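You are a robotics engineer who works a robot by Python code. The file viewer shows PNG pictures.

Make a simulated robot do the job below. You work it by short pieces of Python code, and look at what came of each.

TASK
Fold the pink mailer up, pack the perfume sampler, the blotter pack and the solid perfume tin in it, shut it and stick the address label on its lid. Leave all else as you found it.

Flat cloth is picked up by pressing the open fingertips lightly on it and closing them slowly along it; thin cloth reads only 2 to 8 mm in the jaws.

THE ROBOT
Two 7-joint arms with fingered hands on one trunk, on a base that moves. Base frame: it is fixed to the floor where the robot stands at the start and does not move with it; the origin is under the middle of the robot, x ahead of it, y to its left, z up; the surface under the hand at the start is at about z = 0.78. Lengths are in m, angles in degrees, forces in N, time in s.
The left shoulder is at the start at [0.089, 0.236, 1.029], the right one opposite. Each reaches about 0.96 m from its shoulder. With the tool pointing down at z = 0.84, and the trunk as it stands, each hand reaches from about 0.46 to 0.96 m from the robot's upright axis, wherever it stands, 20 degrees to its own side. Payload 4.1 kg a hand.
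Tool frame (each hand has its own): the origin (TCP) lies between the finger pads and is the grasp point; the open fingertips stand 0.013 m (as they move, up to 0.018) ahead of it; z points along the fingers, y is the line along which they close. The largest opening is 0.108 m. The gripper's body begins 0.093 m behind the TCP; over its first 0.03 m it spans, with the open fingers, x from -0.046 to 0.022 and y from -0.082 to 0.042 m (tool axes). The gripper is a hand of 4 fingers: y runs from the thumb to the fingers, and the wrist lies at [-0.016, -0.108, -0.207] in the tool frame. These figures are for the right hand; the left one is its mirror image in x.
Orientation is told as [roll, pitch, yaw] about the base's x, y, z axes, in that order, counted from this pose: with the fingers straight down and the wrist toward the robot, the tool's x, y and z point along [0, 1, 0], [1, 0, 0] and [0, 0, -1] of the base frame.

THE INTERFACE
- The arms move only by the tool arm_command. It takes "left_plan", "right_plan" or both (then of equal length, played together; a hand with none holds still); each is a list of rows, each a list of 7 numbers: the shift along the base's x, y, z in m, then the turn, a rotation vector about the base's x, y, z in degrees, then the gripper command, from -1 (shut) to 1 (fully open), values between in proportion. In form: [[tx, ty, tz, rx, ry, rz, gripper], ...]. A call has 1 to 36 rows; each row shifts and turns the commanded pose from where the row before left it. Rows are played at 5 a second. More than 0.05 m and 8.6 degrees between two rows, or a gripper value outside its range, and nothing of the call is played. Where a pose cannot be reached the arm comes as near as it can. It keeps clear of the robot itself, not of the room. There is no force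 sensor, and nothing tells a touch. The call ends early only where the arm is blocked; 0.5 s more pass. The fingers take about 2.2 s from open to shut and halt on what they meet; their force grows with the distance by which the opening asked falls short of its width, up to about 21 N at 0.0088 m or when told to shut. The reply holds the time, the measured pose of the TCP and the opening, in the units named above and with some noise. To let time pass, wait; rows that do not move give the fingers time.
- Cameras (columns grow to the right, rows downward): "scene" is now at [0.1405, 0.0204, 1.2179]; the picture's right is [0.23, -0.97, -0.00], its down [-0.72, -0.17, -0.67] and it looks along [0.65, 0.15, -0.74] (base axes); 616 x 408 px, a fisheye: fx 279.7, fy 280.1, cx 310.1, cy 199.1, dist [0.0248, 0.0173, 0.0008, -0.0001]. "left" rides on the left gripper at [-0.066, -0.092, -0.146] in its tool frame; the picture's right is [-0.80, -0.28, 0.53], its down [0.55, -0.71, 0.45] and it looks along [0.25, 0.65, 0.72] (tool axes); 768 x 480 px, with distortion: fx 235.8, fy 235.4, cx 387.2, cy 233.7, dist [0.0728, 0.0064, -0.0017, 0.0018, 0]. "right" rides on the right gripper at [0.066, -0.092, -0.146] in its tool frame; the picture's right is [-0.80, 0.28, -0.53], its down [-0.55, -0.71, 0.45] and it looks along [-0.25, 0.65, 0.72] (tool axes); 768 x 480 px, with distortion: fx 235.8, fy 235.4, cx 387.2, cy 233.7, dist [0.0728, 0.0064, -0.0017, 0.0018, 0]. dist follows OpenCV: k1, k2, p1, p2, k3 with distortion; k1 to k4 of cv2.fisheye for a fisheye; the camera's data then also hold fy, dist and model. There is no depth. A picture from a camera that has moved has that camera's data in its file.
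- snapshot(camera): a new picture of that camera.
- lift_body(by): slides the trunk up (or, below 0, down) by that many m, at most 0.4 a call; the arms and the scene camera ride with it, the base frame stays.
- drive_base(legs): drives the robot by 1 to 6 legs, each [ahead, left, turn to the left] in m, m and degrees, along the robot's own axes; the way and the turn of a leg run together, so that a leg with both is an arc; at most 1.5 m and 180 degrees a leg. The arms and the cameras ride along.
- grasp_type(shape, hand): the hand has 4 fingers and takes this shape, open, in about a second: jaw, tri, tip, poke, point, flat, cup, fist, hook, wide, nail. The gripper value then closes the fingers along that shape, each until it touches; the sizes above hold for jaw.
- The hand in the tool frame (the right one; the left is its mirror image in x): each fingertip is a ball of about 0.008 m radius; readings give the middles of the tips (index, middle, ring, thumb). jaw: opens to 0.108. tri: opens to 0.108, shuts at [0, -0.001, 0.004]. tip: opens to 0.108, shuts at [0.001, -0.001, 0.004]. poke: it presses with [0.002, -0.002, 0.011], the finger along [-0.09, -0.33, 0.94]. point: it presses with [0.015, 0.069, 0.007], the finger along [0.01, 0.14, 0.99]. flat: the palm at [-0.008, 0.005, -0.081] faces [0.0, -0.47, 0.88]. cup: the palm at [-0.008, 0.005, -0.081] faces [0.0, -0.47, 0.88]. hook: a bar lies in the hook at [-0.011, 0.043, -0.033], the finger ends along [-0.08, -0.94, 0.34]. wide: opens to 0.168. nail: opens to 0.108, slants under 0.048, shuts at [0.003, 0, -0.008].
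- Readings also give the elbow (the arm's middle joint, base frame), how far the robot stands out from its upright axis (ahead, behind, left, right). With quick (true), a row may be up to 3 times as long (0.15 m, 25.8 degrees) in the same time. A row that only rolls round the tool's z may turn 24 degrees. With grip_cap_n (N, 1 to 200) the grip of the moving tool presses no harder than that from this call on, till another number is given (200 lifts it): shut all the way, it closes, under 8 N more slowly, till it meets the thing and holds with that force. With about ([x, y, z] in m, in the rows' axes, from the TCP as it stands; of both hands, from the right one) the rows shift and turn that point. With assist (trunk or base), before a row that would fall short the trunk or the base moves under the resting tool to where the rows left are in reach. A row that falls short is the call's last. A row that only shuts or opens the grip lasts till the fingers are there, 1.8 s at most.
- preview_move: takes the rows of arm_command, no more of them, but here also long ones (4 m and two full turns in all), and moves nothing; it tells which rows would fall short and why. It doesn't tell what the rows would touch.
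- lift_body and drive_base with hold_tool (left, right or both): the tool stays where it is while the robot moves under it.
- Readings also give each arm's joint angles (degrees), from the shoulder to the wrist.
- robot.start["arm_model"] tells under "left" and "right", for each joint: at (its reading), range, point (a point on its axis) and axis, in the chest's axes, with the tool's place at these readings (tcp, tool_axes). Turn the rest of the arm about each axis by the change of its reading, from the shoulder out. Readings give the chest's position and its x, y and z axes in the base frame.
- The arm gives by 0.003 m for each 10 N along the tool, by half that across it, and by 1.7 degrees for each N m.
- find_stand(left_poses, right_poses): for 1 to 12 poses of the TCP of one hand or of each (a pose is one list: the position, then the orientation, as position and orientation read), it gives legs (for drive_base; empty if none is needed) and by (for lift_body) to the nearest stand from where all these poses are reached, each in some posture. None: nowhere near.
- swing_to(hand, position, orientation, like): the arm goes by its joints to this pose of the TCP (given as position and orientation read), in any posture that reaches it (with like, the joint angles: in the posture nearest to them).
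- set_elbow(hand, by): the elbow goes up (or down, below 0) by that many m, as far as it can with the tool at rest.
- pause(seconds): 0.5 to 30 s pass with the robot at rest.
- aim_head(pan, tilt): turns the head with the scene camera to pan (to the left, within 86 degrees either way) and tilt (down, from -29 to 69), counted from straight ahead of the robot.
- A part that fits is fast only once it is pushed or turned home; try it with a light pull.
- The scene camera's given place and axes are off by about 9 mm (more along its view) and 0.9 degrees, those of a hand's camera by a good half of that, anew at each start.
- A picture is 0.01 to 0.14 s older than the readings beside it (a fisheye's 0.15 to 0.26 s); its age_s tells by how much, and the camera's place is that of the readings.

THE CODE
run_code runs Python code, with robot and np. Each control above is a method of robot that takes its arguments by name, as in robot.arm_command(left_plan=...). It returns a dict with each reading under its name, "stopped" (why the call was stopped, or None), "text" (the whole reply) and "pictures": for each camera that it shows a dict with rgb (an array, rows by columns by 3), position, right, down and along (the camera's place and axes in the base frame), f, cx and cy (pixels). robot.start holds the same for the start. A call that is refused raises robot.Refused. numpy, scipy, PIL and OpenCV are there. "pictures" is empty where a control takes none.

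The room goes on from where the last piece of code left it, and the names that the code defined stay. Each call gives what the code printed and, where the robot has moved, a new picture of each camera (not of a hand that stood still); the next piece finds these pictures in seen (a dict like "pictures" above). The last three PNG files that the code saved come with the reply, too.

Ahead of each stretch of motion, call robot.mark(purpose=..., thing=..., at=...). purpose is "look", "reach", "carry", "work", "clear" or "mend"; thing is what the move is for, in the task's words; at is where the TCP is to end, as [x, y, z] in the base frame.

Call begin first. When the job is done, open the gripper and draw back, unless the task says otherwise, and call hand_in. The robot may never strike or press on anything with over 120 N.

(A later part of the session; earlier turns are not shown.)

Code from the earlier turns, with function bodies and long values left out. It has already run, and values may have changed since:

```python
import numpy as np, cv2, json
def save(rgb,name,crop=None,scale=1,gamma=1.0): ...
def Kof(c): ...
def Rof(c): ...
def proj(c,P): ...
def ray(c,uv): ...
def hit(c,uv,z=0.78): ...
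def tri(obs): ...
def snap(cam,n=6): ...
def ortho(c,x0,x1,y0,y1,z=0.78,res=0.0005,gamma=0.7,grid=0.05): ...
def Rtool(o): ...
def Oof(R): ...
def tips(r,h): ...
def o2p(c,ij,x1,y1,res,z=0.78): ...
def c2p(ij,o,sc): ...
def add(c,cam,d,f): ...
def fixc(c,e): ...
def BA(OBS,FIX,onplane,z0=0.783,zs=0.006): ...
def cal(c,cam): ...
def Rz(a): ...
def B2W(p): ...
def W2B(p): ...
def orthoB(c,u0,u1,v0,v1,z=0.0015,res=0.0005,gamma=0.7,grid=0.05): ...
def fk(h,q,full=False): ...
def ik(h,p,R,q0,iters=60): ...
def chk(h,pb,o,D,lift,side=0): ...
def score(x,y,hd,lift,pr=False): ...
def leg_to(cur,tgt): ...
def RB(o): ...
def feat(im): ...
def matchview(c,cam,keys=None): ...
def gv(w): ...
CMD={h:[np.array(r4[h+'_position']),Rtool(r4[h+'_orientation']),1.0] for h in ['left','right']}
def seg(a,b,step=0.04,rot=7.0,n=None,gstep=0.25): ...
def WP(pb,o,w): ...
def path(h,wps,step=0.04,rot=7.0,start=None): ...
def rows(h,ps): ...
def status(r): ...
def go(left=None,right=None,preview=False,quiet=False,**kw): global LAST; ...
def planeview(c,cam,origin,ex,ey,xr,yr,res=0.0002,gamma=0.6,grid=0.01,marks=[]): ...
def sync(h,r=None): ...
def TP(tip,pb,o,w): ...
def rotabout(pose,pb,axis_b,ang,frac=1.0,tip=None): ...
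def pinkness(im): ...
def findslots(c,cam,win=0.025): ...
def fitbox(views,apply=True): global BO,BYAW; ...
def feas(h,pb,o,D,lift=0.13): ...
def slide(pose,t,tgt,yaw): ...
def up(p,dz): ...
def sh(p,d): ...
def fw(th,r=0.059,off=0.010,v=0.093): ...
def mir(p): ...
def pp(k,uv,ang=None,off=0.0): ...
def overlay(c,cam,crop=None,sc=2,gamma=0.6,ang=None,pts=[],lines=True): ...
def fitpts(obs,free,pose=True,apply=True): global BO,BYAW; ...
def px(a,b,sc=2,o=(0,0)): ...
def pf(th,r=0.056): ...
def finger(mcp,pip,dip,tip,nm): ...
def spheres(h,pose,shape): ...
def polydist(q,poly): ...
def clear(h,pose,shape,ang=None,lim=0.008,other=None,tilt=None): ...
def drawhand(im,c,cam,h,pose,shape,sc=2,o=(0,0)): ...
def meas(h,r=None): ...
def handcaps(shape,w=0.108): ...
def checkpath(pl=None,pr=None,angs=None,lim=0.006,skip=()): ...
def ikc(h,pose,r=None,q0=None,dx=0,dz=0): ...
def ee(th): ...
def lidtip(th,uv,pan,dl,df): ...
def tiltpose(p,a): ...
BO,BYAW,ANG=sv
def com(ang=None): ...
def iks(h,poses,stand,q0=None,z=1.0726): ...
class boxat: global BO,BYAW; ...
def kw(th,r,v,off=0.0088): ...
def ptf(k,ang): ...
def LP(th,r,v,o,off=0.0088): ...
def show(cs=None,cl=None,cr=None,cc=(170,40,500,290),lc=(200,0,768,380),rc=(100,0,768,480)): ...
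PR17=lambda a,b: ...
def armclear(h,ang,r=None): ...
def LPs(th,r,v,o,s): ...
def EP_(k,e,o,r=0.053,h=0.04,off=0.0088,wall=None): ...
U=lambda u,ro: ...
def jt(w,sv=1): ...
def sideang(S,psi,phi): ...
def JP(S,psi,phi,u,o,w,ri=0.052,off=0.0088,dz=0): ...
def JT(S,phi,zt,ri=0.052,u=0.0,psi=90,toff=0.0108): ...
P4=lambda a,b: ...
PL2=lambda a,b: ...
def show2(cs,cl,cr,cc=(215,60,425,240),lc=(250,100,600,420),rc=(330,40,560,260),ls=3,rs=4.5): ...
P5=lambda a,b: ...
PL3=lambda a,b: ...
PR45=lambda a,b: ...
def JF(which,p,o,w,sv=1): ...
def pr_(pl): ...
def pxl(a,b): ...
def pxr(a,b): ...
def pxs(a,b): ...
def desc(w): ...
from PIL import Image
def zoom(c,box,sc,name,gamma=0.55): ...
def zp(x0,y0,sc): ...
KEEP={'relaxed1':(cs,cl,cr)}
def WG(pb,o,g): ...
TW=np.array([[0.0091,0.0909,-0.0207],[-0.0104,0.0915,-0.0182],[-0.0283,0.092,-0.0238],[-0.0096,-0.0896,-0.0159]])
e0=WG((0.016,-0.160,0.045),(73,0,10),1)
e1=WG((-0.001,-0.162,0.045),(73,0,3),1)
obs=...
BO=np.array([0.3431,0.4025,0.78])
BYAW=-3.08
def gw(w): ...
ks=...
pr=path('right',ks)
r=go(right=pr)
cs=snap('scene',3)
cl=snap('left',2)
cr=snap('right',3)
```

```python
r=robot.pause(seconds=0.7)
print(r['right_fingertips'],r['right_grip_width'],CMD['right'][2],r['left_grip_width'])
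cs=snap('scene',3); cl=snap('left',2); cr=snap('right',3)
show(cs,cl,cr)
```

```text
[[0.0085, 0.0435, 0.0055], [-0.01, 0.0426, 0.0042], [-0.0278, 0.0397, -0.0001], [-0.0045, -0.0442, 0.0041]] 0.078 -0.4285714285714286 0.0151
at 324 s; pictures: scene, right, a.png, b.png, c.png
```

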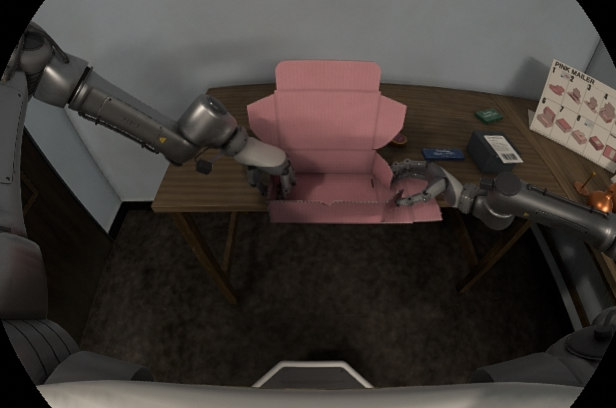

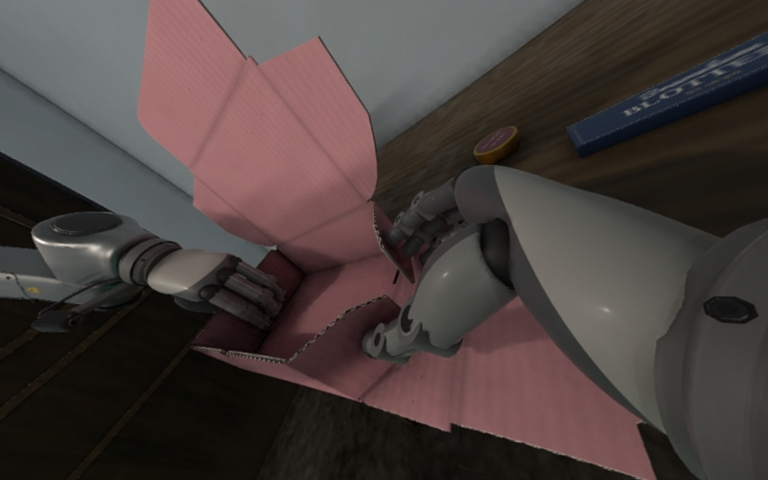

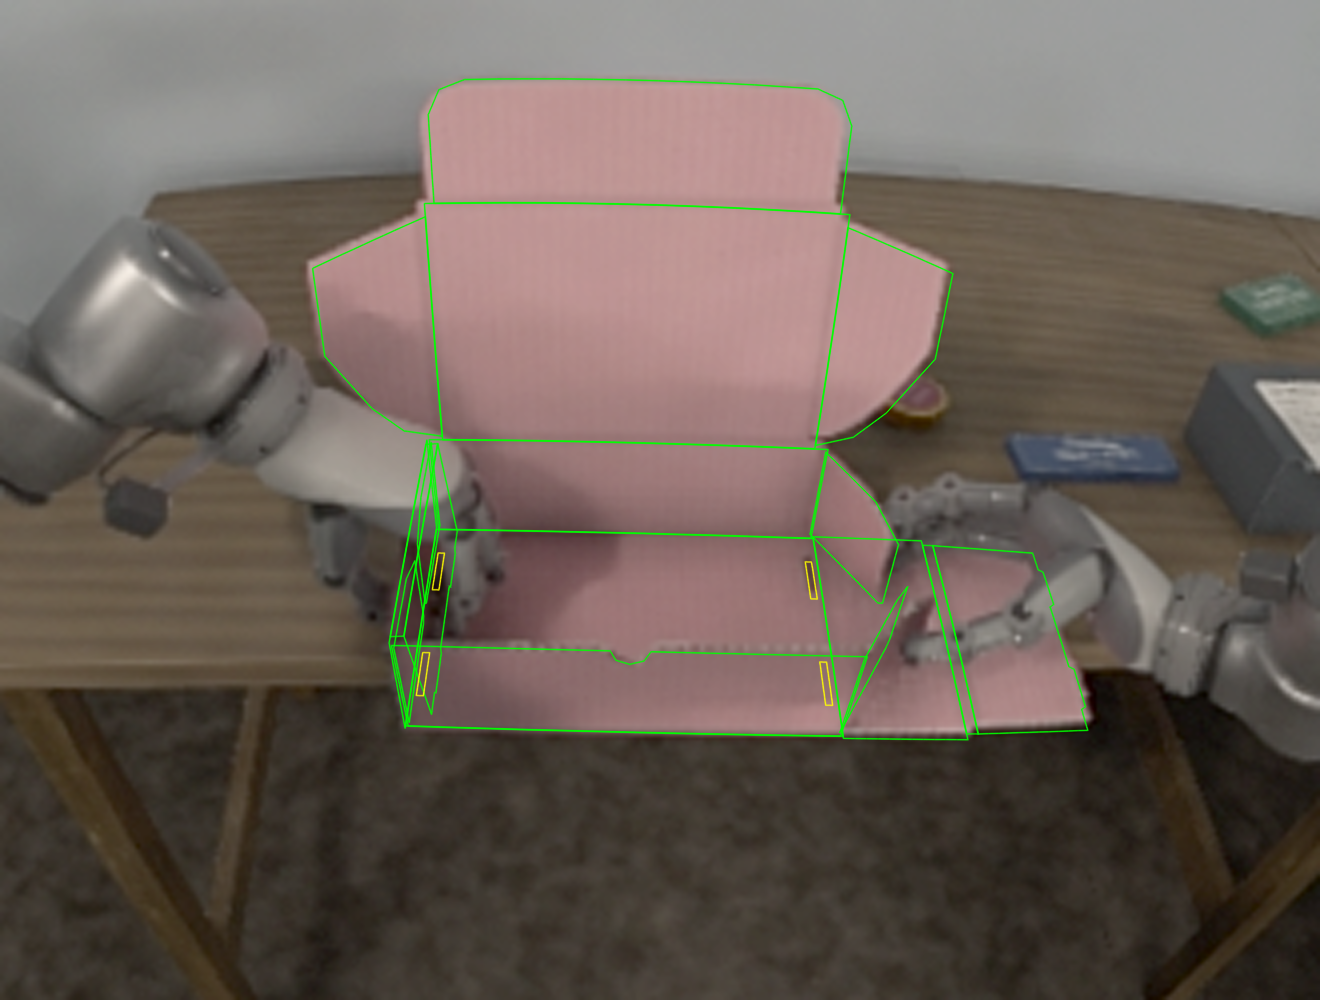

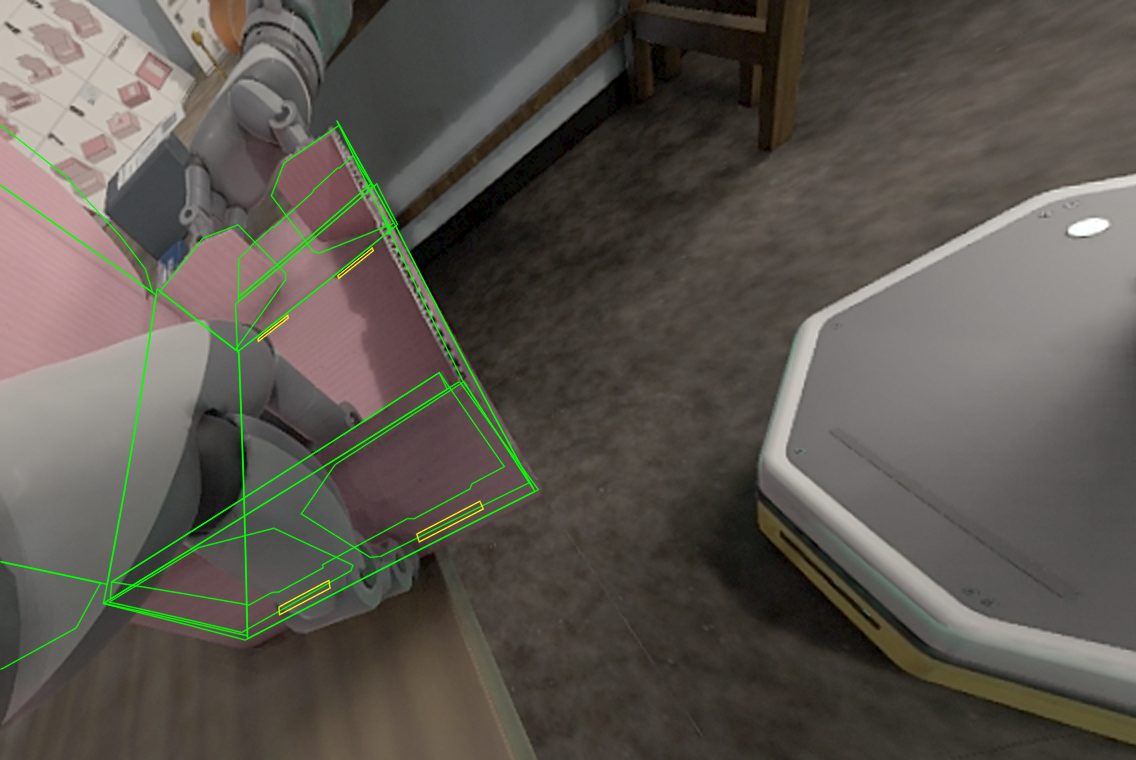

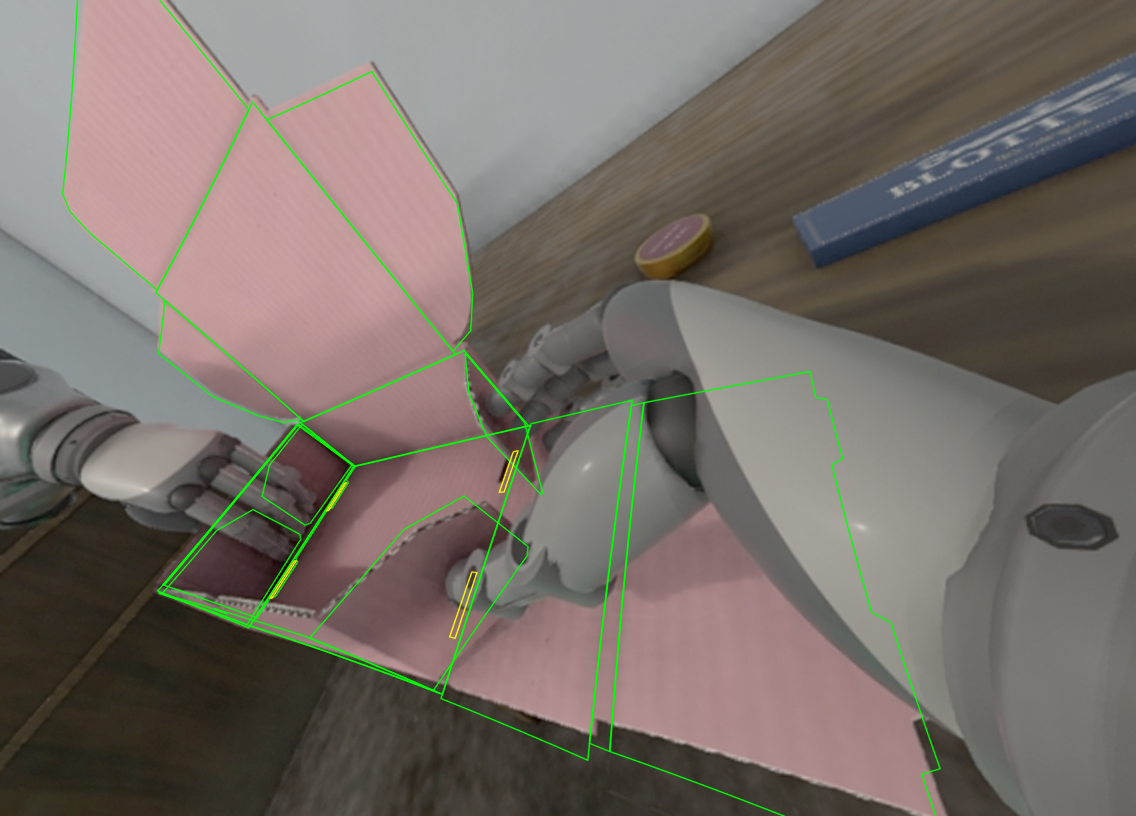

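```python
cr=snap('right',10); cl=snap('left',6); cs=snap('scene',6)
zoom(cr,(180,190,440,440),4.5,'a.png',0.5)
zoom(cl,(300,40,500,290),4.5,'b.png',0.5)
zoom(cs,(235,45,455,235),6,'c.png',0.7)
r=robot.pause(seconds=0.5)
print(r['right_fingertips'],r['right_grip_width'],r['left_grip_width'],r['left_fingertips'])
```

```text
[[0.0077, 0.0413, 0.0051], [-0.0105, 0.04, 0.0041], [-0.027, 0.0383, -0.0001], [-0.0058, -0.0431, 0.0042]] 0.0724 0.0151 [[-0.0093, 0.0104, 0.0014], [0.0087, 0.0104, 0.0006], [0.0267, 0.0131, -0.0019], [-0.0009, -0.0101, 0.001]]
at 324 s; pictures: scene, right, a.png, b.png, c.png
```

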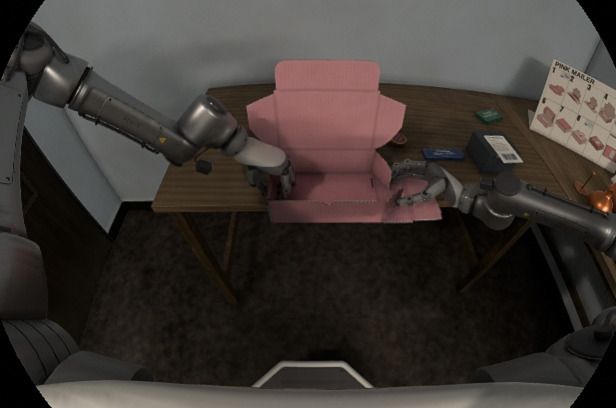

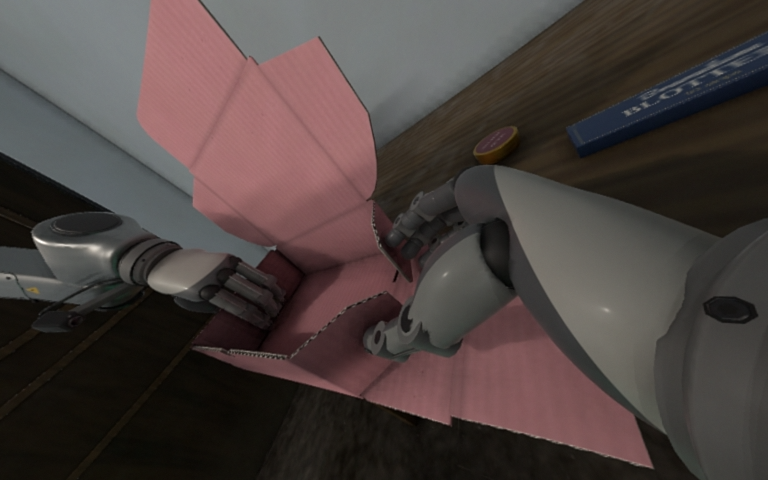

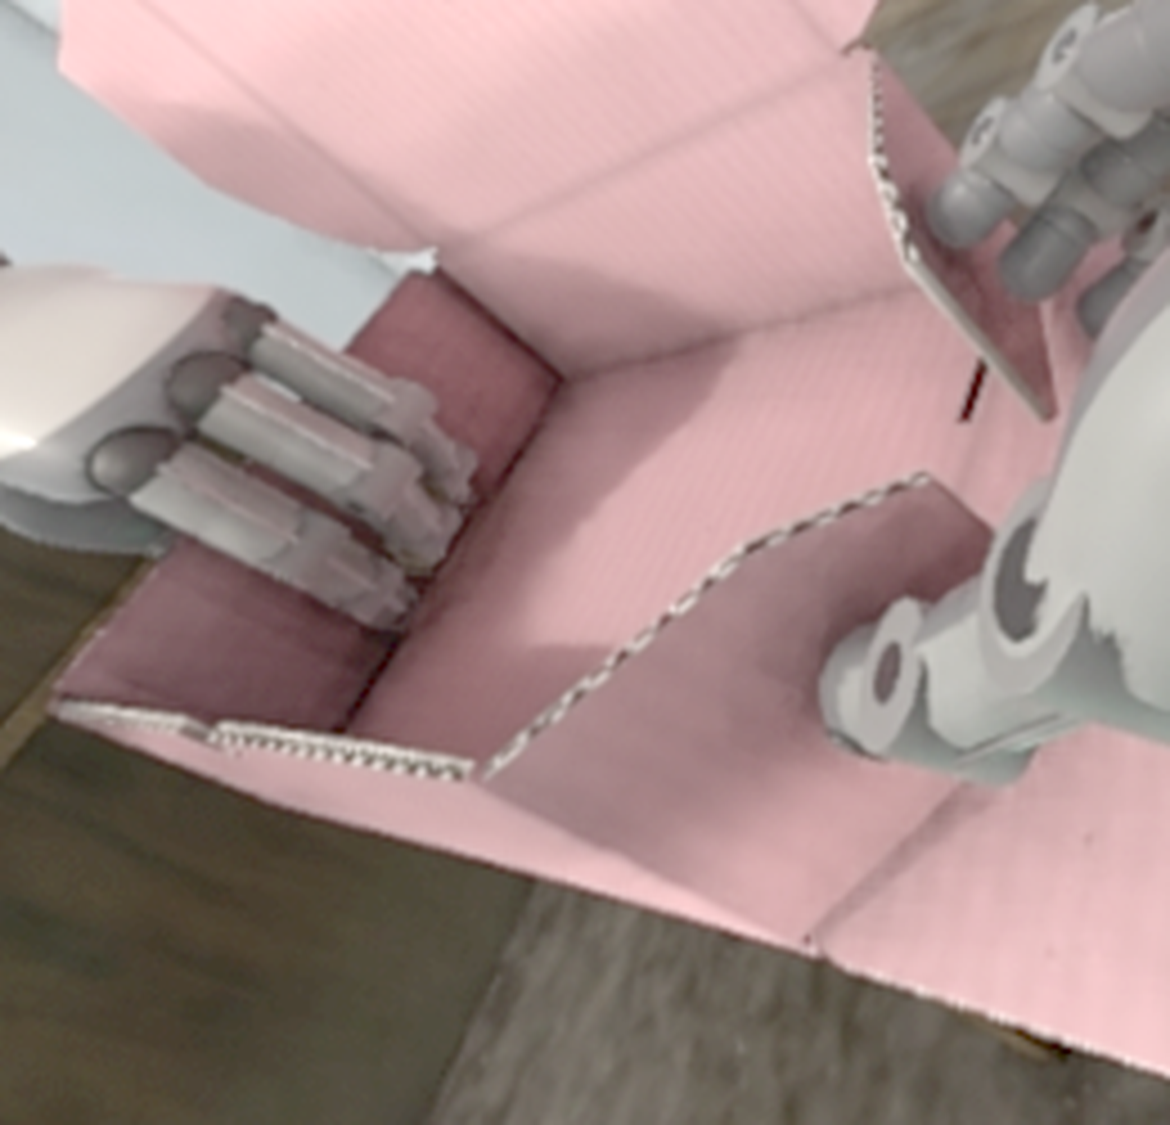

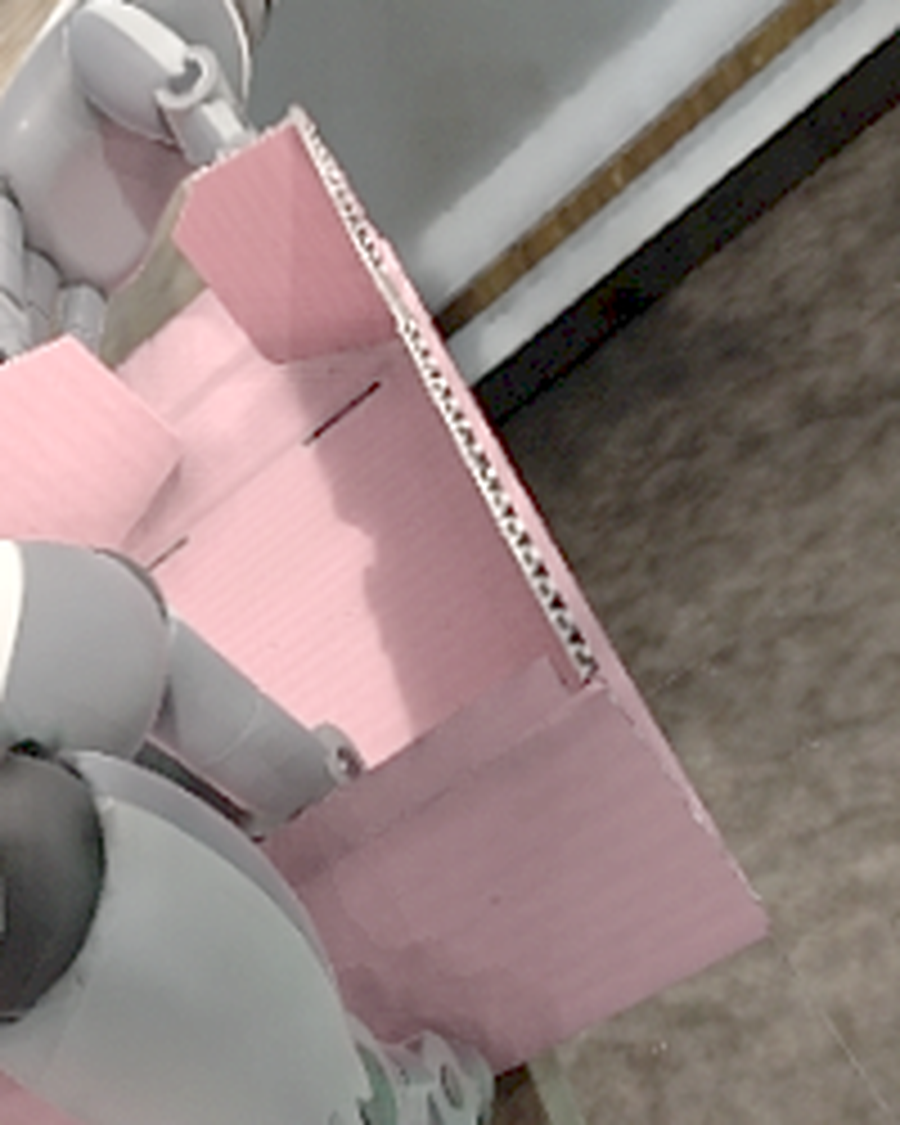

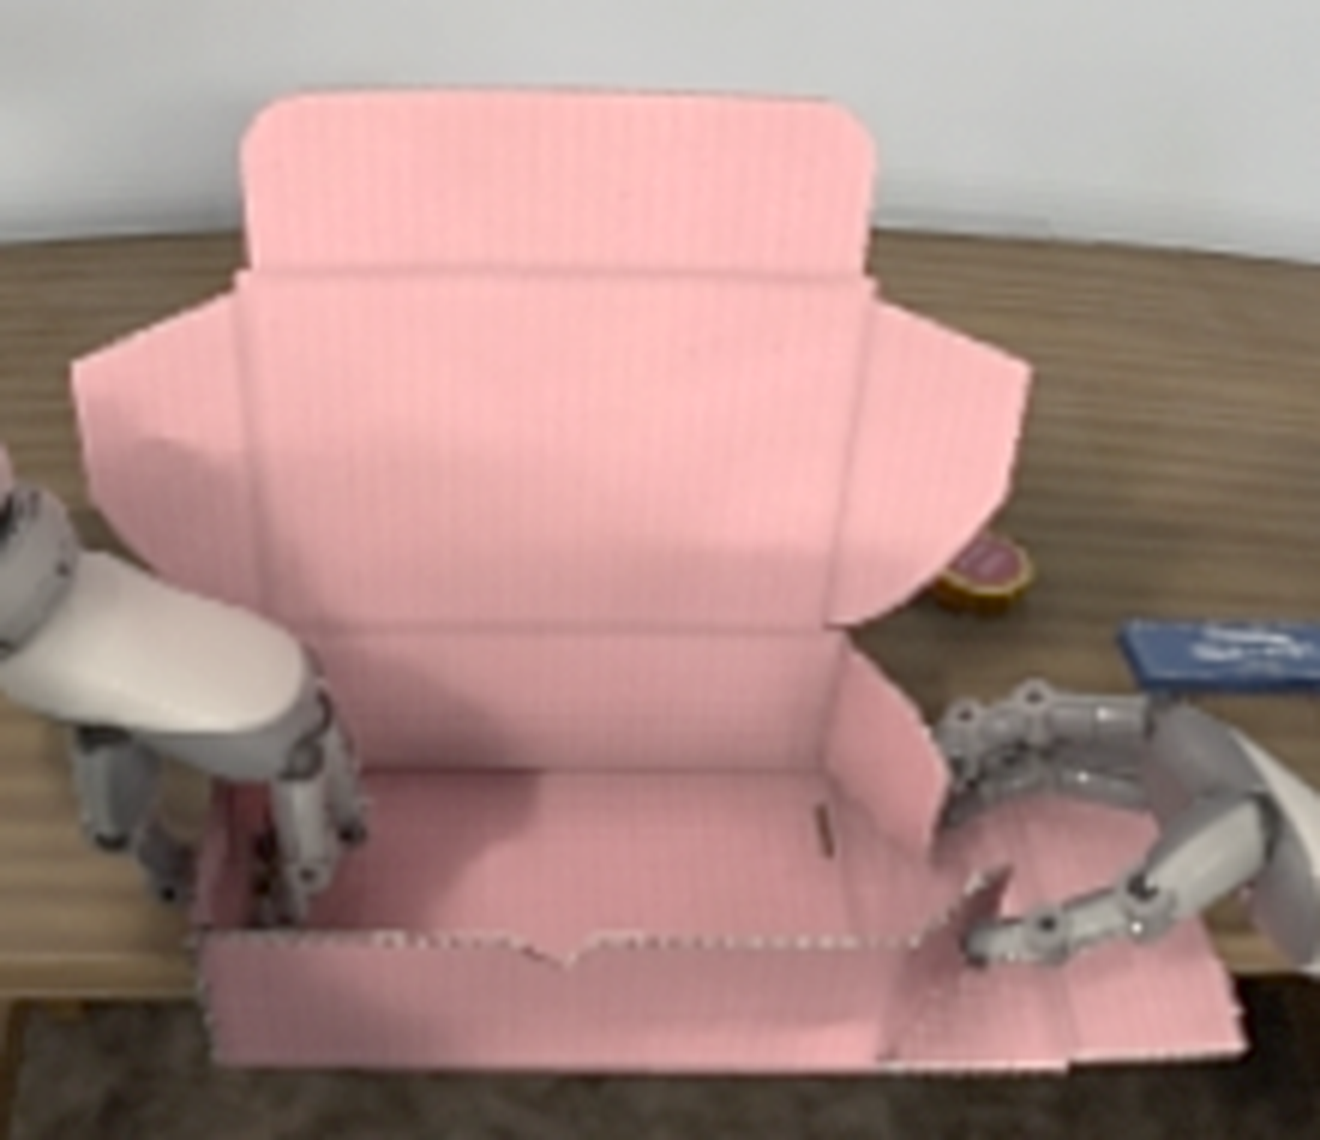

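```python
KEEP['sq']=(cs,cl,cr)
p,R,g=CMD['left']
pl=[[p,R,gv(0.012)],[p,R,gv(0.018)],[p,R,gv(0.024)],[p,R,gv(0.024)]]
robot.mark(purpose='work', thing='left side wall of the pink mailer', at=[float(x) for x in p])
r=go(left=pl)
print(r['left_fingertips'],r['right_fingertips'])
cr=snap('right',8); cl=snap('left',4); cs=snap('scene',4)
zoom(cr,(180,190,440,440),4.5,'a.png',0.5)
zoom(cl,(300,40,500,290),4.5,'b.png',0.5)
zoom(cs,(235,45,455,235),6,'c.png',0.7)
```

```text
left B [-0.0167  0.1177  0.0135] o [  0.1  -0.7 -84.2] err mm [-1.6  0.1  0. ] deg 0.4 w 0.0246 
    idx [-0.0229  0.1013  0.0108] th [-0.0187  0.1323  0.0127] tool [-0.0078, 0.0156, 0.0029] [-0.0005, -0.0148, 0.0006] q [ 107   53 -137  112   10   14   72]
right B [ 0.0001 -0.157   0.0466] o [73.2  0.1  3. ] err mm [-0.9  1.   1.6] deg 0.2 w 0.0476 
    idx [ 0.0307 -0.1484  0.0528] th [-0.0323 -0.157   0.0423] tool [0.008, 0.031, 0.0049] [-0.0037, -0.0324, 0.0029] q [ 32  79 -51 123 140  -2  11]
[[-0.0078, 0.0156, 0.0029], [0.0094, 0.0147, 0.001], [0.027, 0.016, -0.0021], [-0.0005, -0.0148, 0.0006]] [[0.008, 0.031, 0.0049], [-0.01, 0.0312, 0.0042], [-0.027, 0.0317, -0.0005], [-0.0037, -0.0324, 0.0029]]
at 326 s; pictures: scene, right, left, a.png, b.png, c.png
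```

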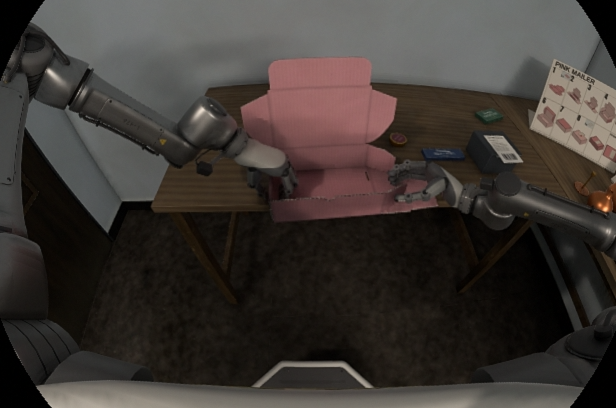

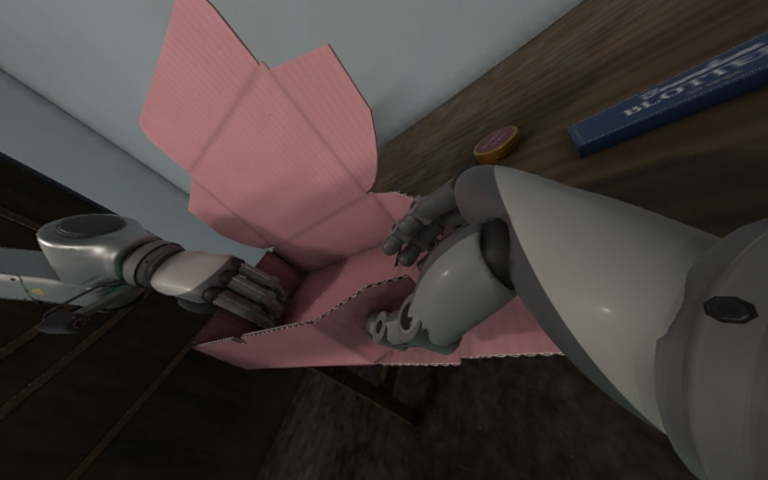

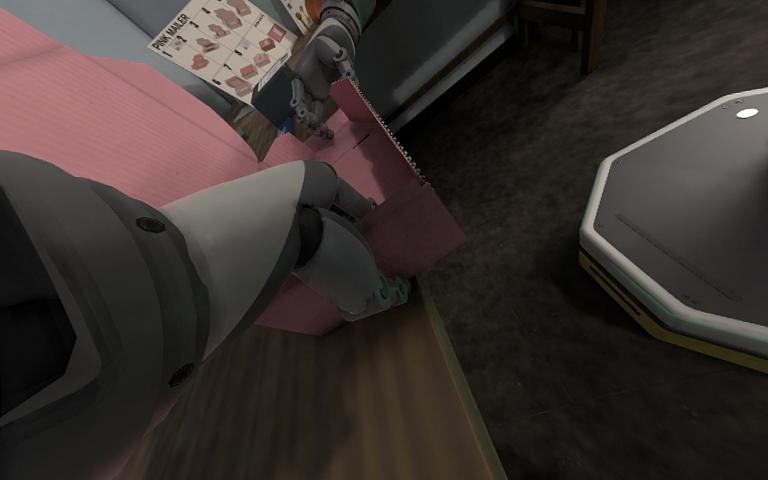

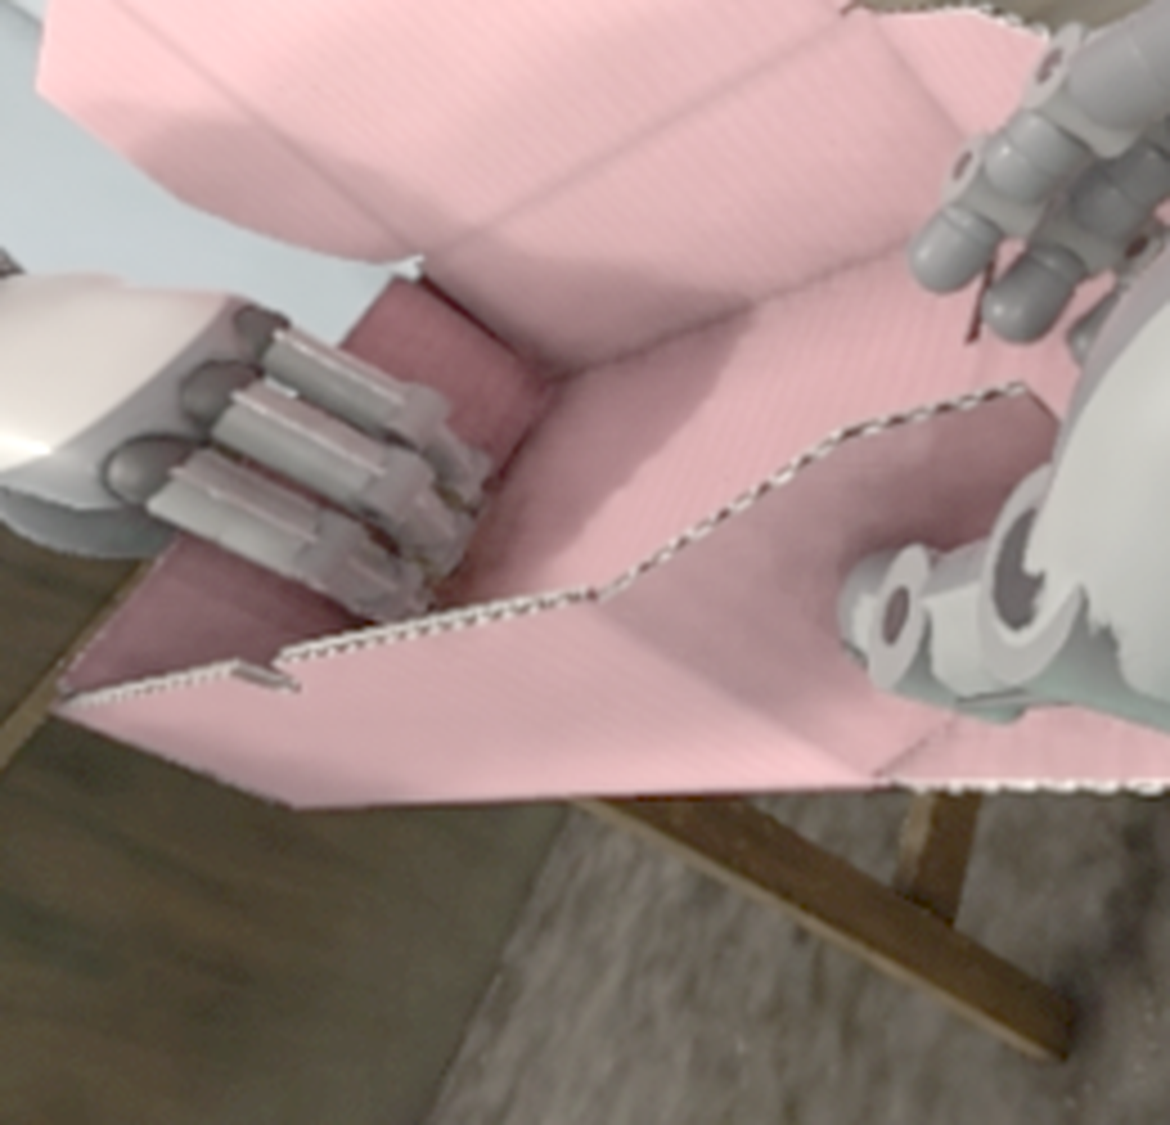

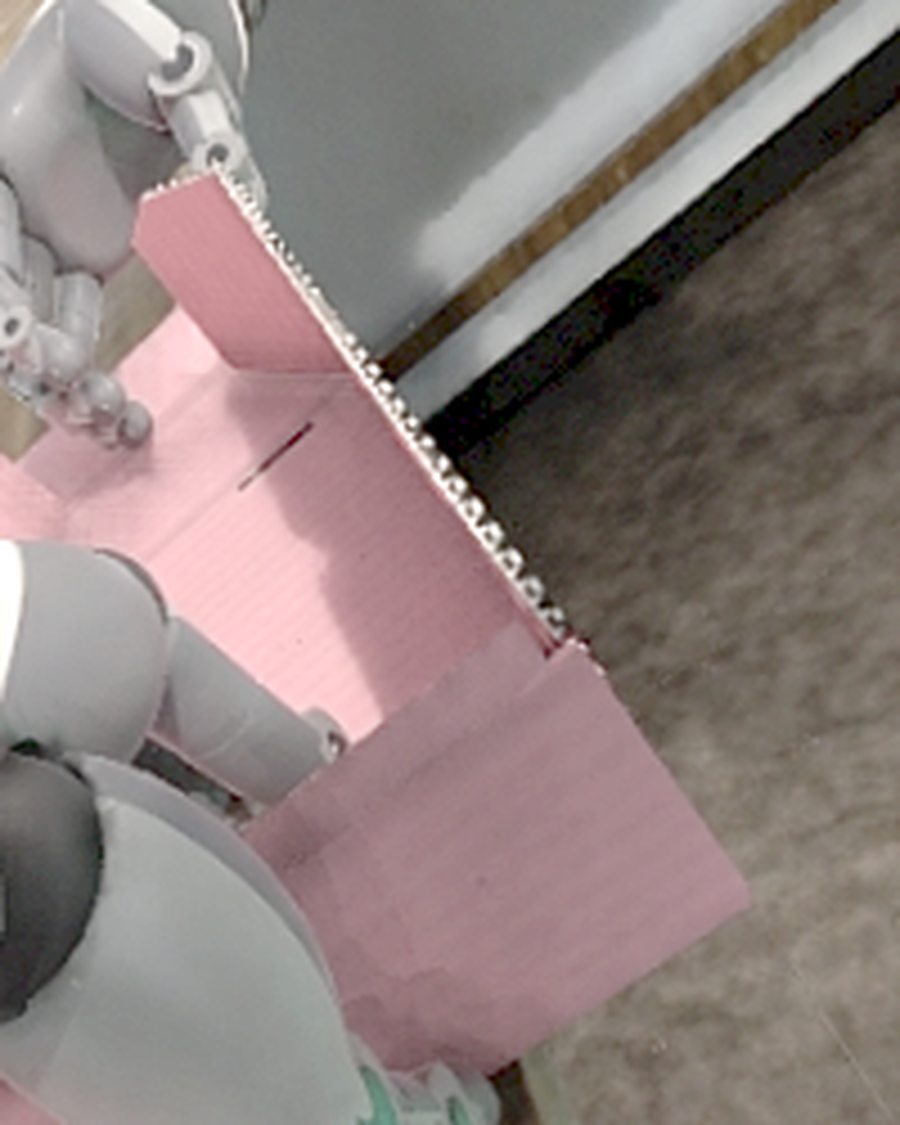

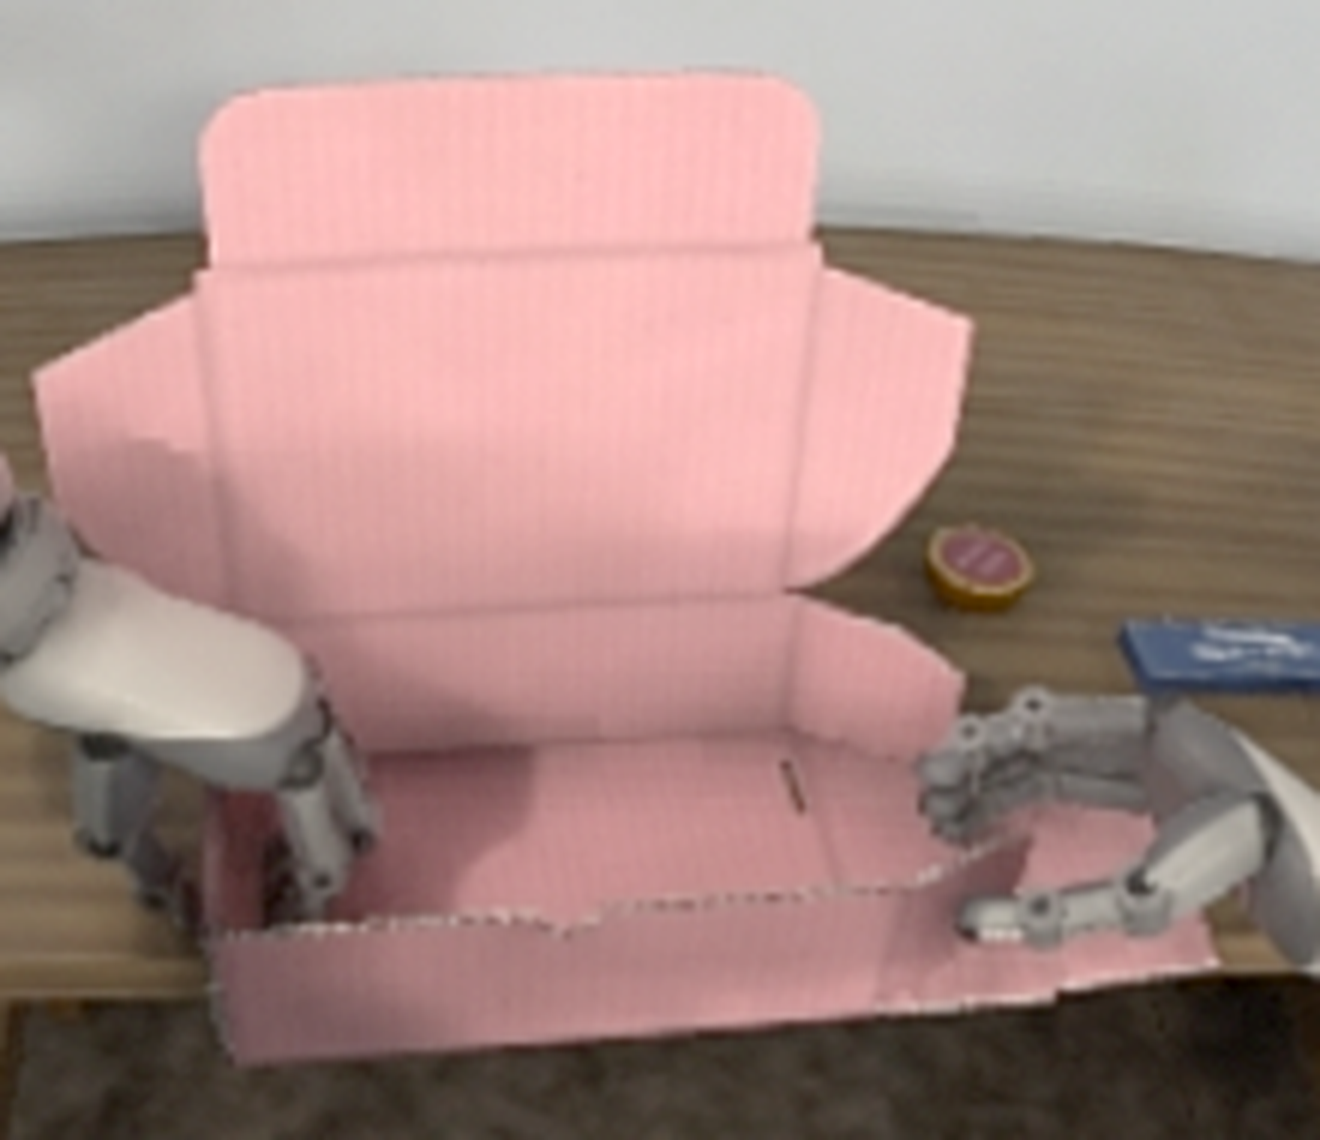

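```python
import linecache
ks=[k for k in linecache.cache if str(k).startswith('code')]
print(len(ks))
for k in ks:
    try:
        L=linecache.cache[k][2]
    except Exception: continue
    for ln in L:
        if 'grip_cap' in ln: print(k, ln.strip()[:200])
```

```text
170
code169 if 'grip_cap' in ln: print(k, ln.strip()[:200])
at 326 s; pictures: none, as the robot has not moved
```

```python
KEEP['relaxed2']=(cs,cl,cr)
def tile(items,name,sc=10,gamma=0.6):
    ims=[]
    for c,box in items:
        x0,y0,x1,y1=box
        a=np.asarray(c['rgb'],float)[y0:y1,x0:x1]/255
        a=(a/np.percentile(a,99)).clip(0,1)**gamma
        ims.append(np.asarray(Image.fromarray((a*255).astype(np.uint8)).resize(((x1-x0)*sc,(y1-y0)*sc),Image.BICUBIC)))
    n=len(ims); 
    rows=[np.hstack(ims[i:i+2]) for i in range(0,n,2)]
    Image.fromarray(np.vstack(rows)).save(name)
tile([(KEEP['pinch2'][1],(385,165,450,225)),(KEEP['sq'][1],(385,170,450,230)),(KEEP['relaxed1'][1],(405,190,470,250)),(KEEP['relaxed2'][1],(380,162,445,222))],'a.png',gamma=1.0)
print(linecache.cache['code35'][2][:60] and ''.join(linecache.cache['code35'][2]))
```

```text
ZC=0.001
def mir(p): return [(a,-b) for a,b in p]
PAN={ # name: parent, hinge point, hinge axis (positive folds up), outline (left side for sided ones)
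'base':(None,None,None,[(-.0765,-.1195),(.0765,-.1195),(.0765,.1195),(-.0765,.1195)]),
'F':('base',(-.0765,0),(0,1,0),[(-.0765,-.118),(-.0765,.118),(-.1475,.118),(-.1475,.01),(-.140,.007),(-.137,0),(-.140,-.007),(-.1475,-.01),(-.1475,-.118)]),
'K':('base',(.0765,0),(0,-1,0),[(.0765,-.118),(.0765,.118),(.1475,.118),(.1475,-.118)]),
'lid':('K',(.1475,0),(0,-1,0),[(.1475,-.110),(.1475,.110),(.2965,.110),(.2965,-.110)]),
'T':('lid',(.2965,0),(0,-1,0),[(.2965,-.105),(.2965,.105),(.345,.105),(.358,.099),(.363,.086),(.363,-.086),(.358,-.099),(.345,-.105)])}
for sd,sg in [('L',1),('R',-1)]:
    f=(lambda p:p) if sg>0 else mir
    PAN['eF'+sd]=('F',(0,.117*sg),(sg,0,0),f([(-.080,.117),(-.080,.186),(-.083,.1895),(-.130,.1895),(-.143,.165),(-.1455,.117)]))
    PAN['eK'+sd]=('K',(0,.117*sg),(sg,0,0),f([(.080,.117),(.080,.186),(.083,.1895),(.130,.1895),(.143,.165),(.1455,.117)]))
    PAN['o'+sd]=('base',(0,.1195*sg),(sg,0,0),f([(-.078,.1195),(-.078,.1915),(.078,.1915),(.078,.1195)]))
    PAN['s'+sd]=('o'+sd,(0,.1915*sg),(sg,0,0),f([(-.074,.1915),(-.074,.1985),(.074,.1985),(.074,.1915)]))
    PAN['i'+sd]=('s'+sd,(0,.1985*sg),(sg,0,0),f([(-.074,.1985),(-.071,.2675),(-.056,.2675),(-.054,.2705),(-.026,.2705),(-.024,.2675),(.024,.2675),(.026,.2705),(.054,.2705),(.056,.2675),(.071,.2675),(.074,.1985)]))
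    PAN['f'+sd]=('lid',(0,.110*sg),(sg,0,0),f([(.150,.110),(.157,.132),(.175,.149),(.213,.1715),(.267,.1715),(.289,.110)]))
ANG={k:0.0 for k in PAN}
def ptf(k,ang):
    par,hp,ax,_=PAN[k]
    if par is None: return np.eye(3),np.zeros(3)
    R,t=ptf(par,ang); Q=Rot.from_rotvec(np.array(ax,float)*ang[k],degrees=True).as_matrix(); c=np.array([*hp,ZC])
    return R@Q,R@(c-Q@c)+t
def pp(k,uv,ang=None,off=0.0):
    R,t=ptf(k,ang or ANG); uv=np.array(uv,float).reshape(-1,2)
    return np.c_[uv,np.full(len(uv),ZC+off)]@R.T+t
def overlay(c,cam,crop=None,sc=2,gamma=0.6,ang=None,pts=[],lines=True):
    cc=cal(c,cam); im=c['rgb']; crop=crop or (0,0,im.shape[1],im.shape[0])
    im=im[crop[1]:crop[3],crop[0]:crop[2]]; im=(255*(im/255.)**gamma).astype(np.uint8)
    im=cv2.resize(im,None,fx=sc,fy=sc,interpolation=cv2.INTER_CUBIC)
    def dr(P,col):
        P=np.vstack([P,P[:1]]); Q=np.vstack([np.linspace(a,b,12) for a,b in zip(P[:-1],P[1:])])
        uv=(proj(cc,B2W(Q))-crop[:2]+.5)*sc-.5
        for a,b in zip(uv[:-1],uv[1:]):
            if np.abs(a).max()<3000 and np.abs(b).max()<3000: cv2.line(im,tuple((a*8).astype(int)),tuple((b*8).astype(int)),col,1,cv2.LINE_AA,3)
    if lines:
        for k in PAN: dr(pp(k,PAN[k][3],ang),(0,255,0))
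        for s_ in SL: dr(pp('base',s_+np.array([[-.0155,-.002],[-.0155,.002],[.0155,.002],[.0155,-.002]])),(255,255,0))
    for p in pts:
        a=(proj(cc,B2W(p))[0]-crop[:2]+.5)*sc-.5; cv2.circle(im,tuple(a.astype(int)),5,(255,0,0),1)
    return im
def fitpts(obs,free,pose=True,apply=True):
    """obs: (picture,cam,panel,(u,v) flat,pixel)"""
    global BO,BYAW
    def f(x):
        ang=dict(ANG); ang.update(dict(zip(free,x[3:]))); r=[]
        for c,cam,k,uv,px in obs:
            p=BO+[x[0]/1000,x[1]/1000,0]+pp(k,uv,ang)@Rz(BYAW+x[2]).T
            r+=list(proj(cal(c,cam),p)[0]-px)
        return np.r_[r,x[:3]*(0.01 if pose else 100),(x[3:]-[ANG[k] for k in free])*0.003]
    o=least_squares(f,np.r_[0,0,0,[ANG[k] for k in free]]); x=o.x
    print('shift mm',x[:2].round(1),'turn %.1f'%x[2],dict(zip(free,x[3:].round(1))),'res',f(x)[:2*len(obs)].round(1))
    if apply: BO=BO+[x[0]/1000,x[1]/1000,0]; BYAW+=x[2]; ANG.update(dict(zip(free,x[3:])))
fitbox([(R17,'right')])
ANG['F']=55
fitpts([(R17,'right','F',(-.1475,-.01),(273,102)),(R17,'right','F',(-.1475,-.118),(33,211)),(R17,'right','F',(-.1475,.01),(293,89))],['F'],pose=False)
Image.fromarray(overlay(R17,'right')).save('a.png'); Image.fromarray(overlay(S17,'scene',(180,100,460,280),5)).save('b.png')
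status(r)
at 326 s; pictures: a.png
```

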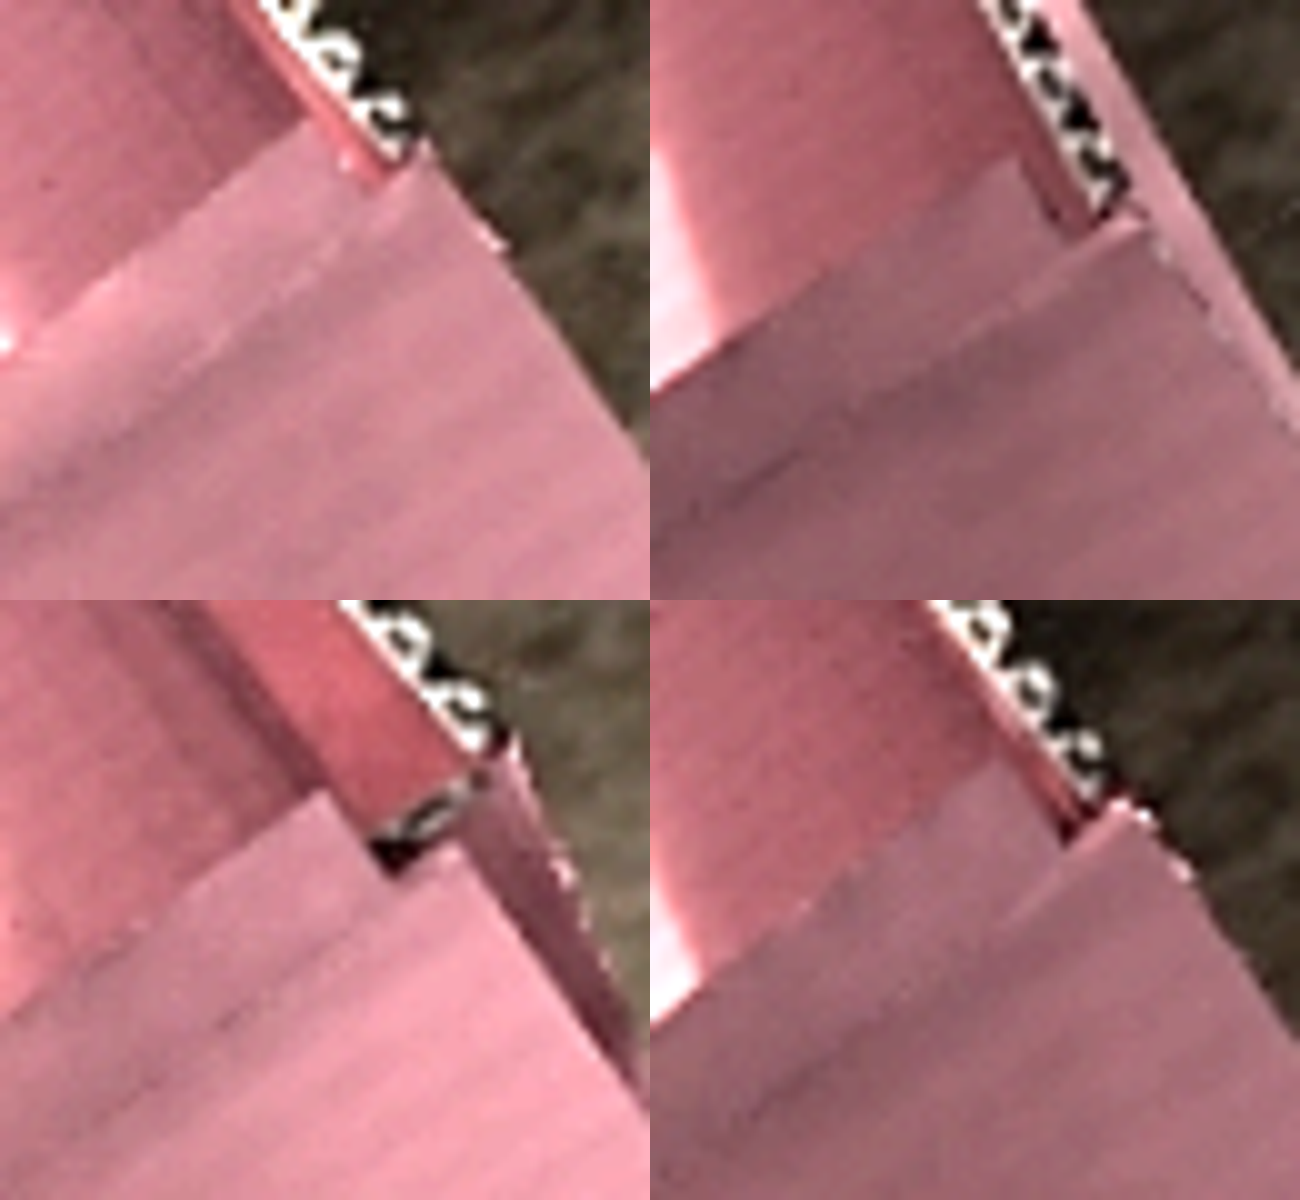

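```python
p,R,g=CMD['left']
z=np.array([0,0,1.0])
a1=[p+0.013*z,R,gv(0.024)]; a2=[p+0.013*z,R,-1.0]; a3=[p+0.003*z,R,-1.0]
pl=path('left',[a1+[dict(n=2)],a2+[dict(n=4)],a2+[dict(n=2)],a3+[dict(n=4)]])
robot.mark(purpose='work', thing='left side wall of the pink mailer', at=[float(x) for x in a3[0]])
r=go(left=pl)
print(r['left_fingertips'])
cr=snap('right',8); cl=snap('left',8); cs=snap('scene',4)
KEEP['pinch3']=(cs,cl,cr)
zoom(cr,(180,190,440,440),4.5,'a.png',0.5)
tile([(KEEP['pinch2'][1],(385,165,450,225)),(cl,(385,165,450,225))],'b.png',gamma=1.0)
zoom(cs,(235,45,455,235),6,'c.png',0.7)
```

```text
left B [-0.0159  0.117   0.0166] o [  0.1  -0.7 -84.3] err mm [-0.8 -0.5  0.1] deg 0.4 w 0.0112 
    idx [-0.0224  0.1056  0.0132] th [-0.0178  0.1256  0.0157] tool [-0.0076, 0.0107, 0.0035] [-0.001, -0.0087, 0.0008] q [ 108   53 -137  112   10   14   72]
right B [ 0.0007 -0.1565  0.0461] o [73.1  0.   3.1] err mm [-0.3  1.5  1.1] deg 0.1 w 0.0473 
    idx [ 0.0313 -0.1478  0.0523] th [-0.0317 -0.1565  0.0417] tool [0.008, 0.031, 0.0049] [-0.0037, -0.0324, 0.0029] q [ 32  79 -51 123 140  -2  11]
[[-0.0076, 0.0107, 0.0035], [0.0093, 0.0112, 0.0035], [0.0268, 0.0101, 0.0003], [-0.001, -0.0087, 0.0008]]
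at 329 s; pictures: scene, left, a.png, b.png, c.png
```

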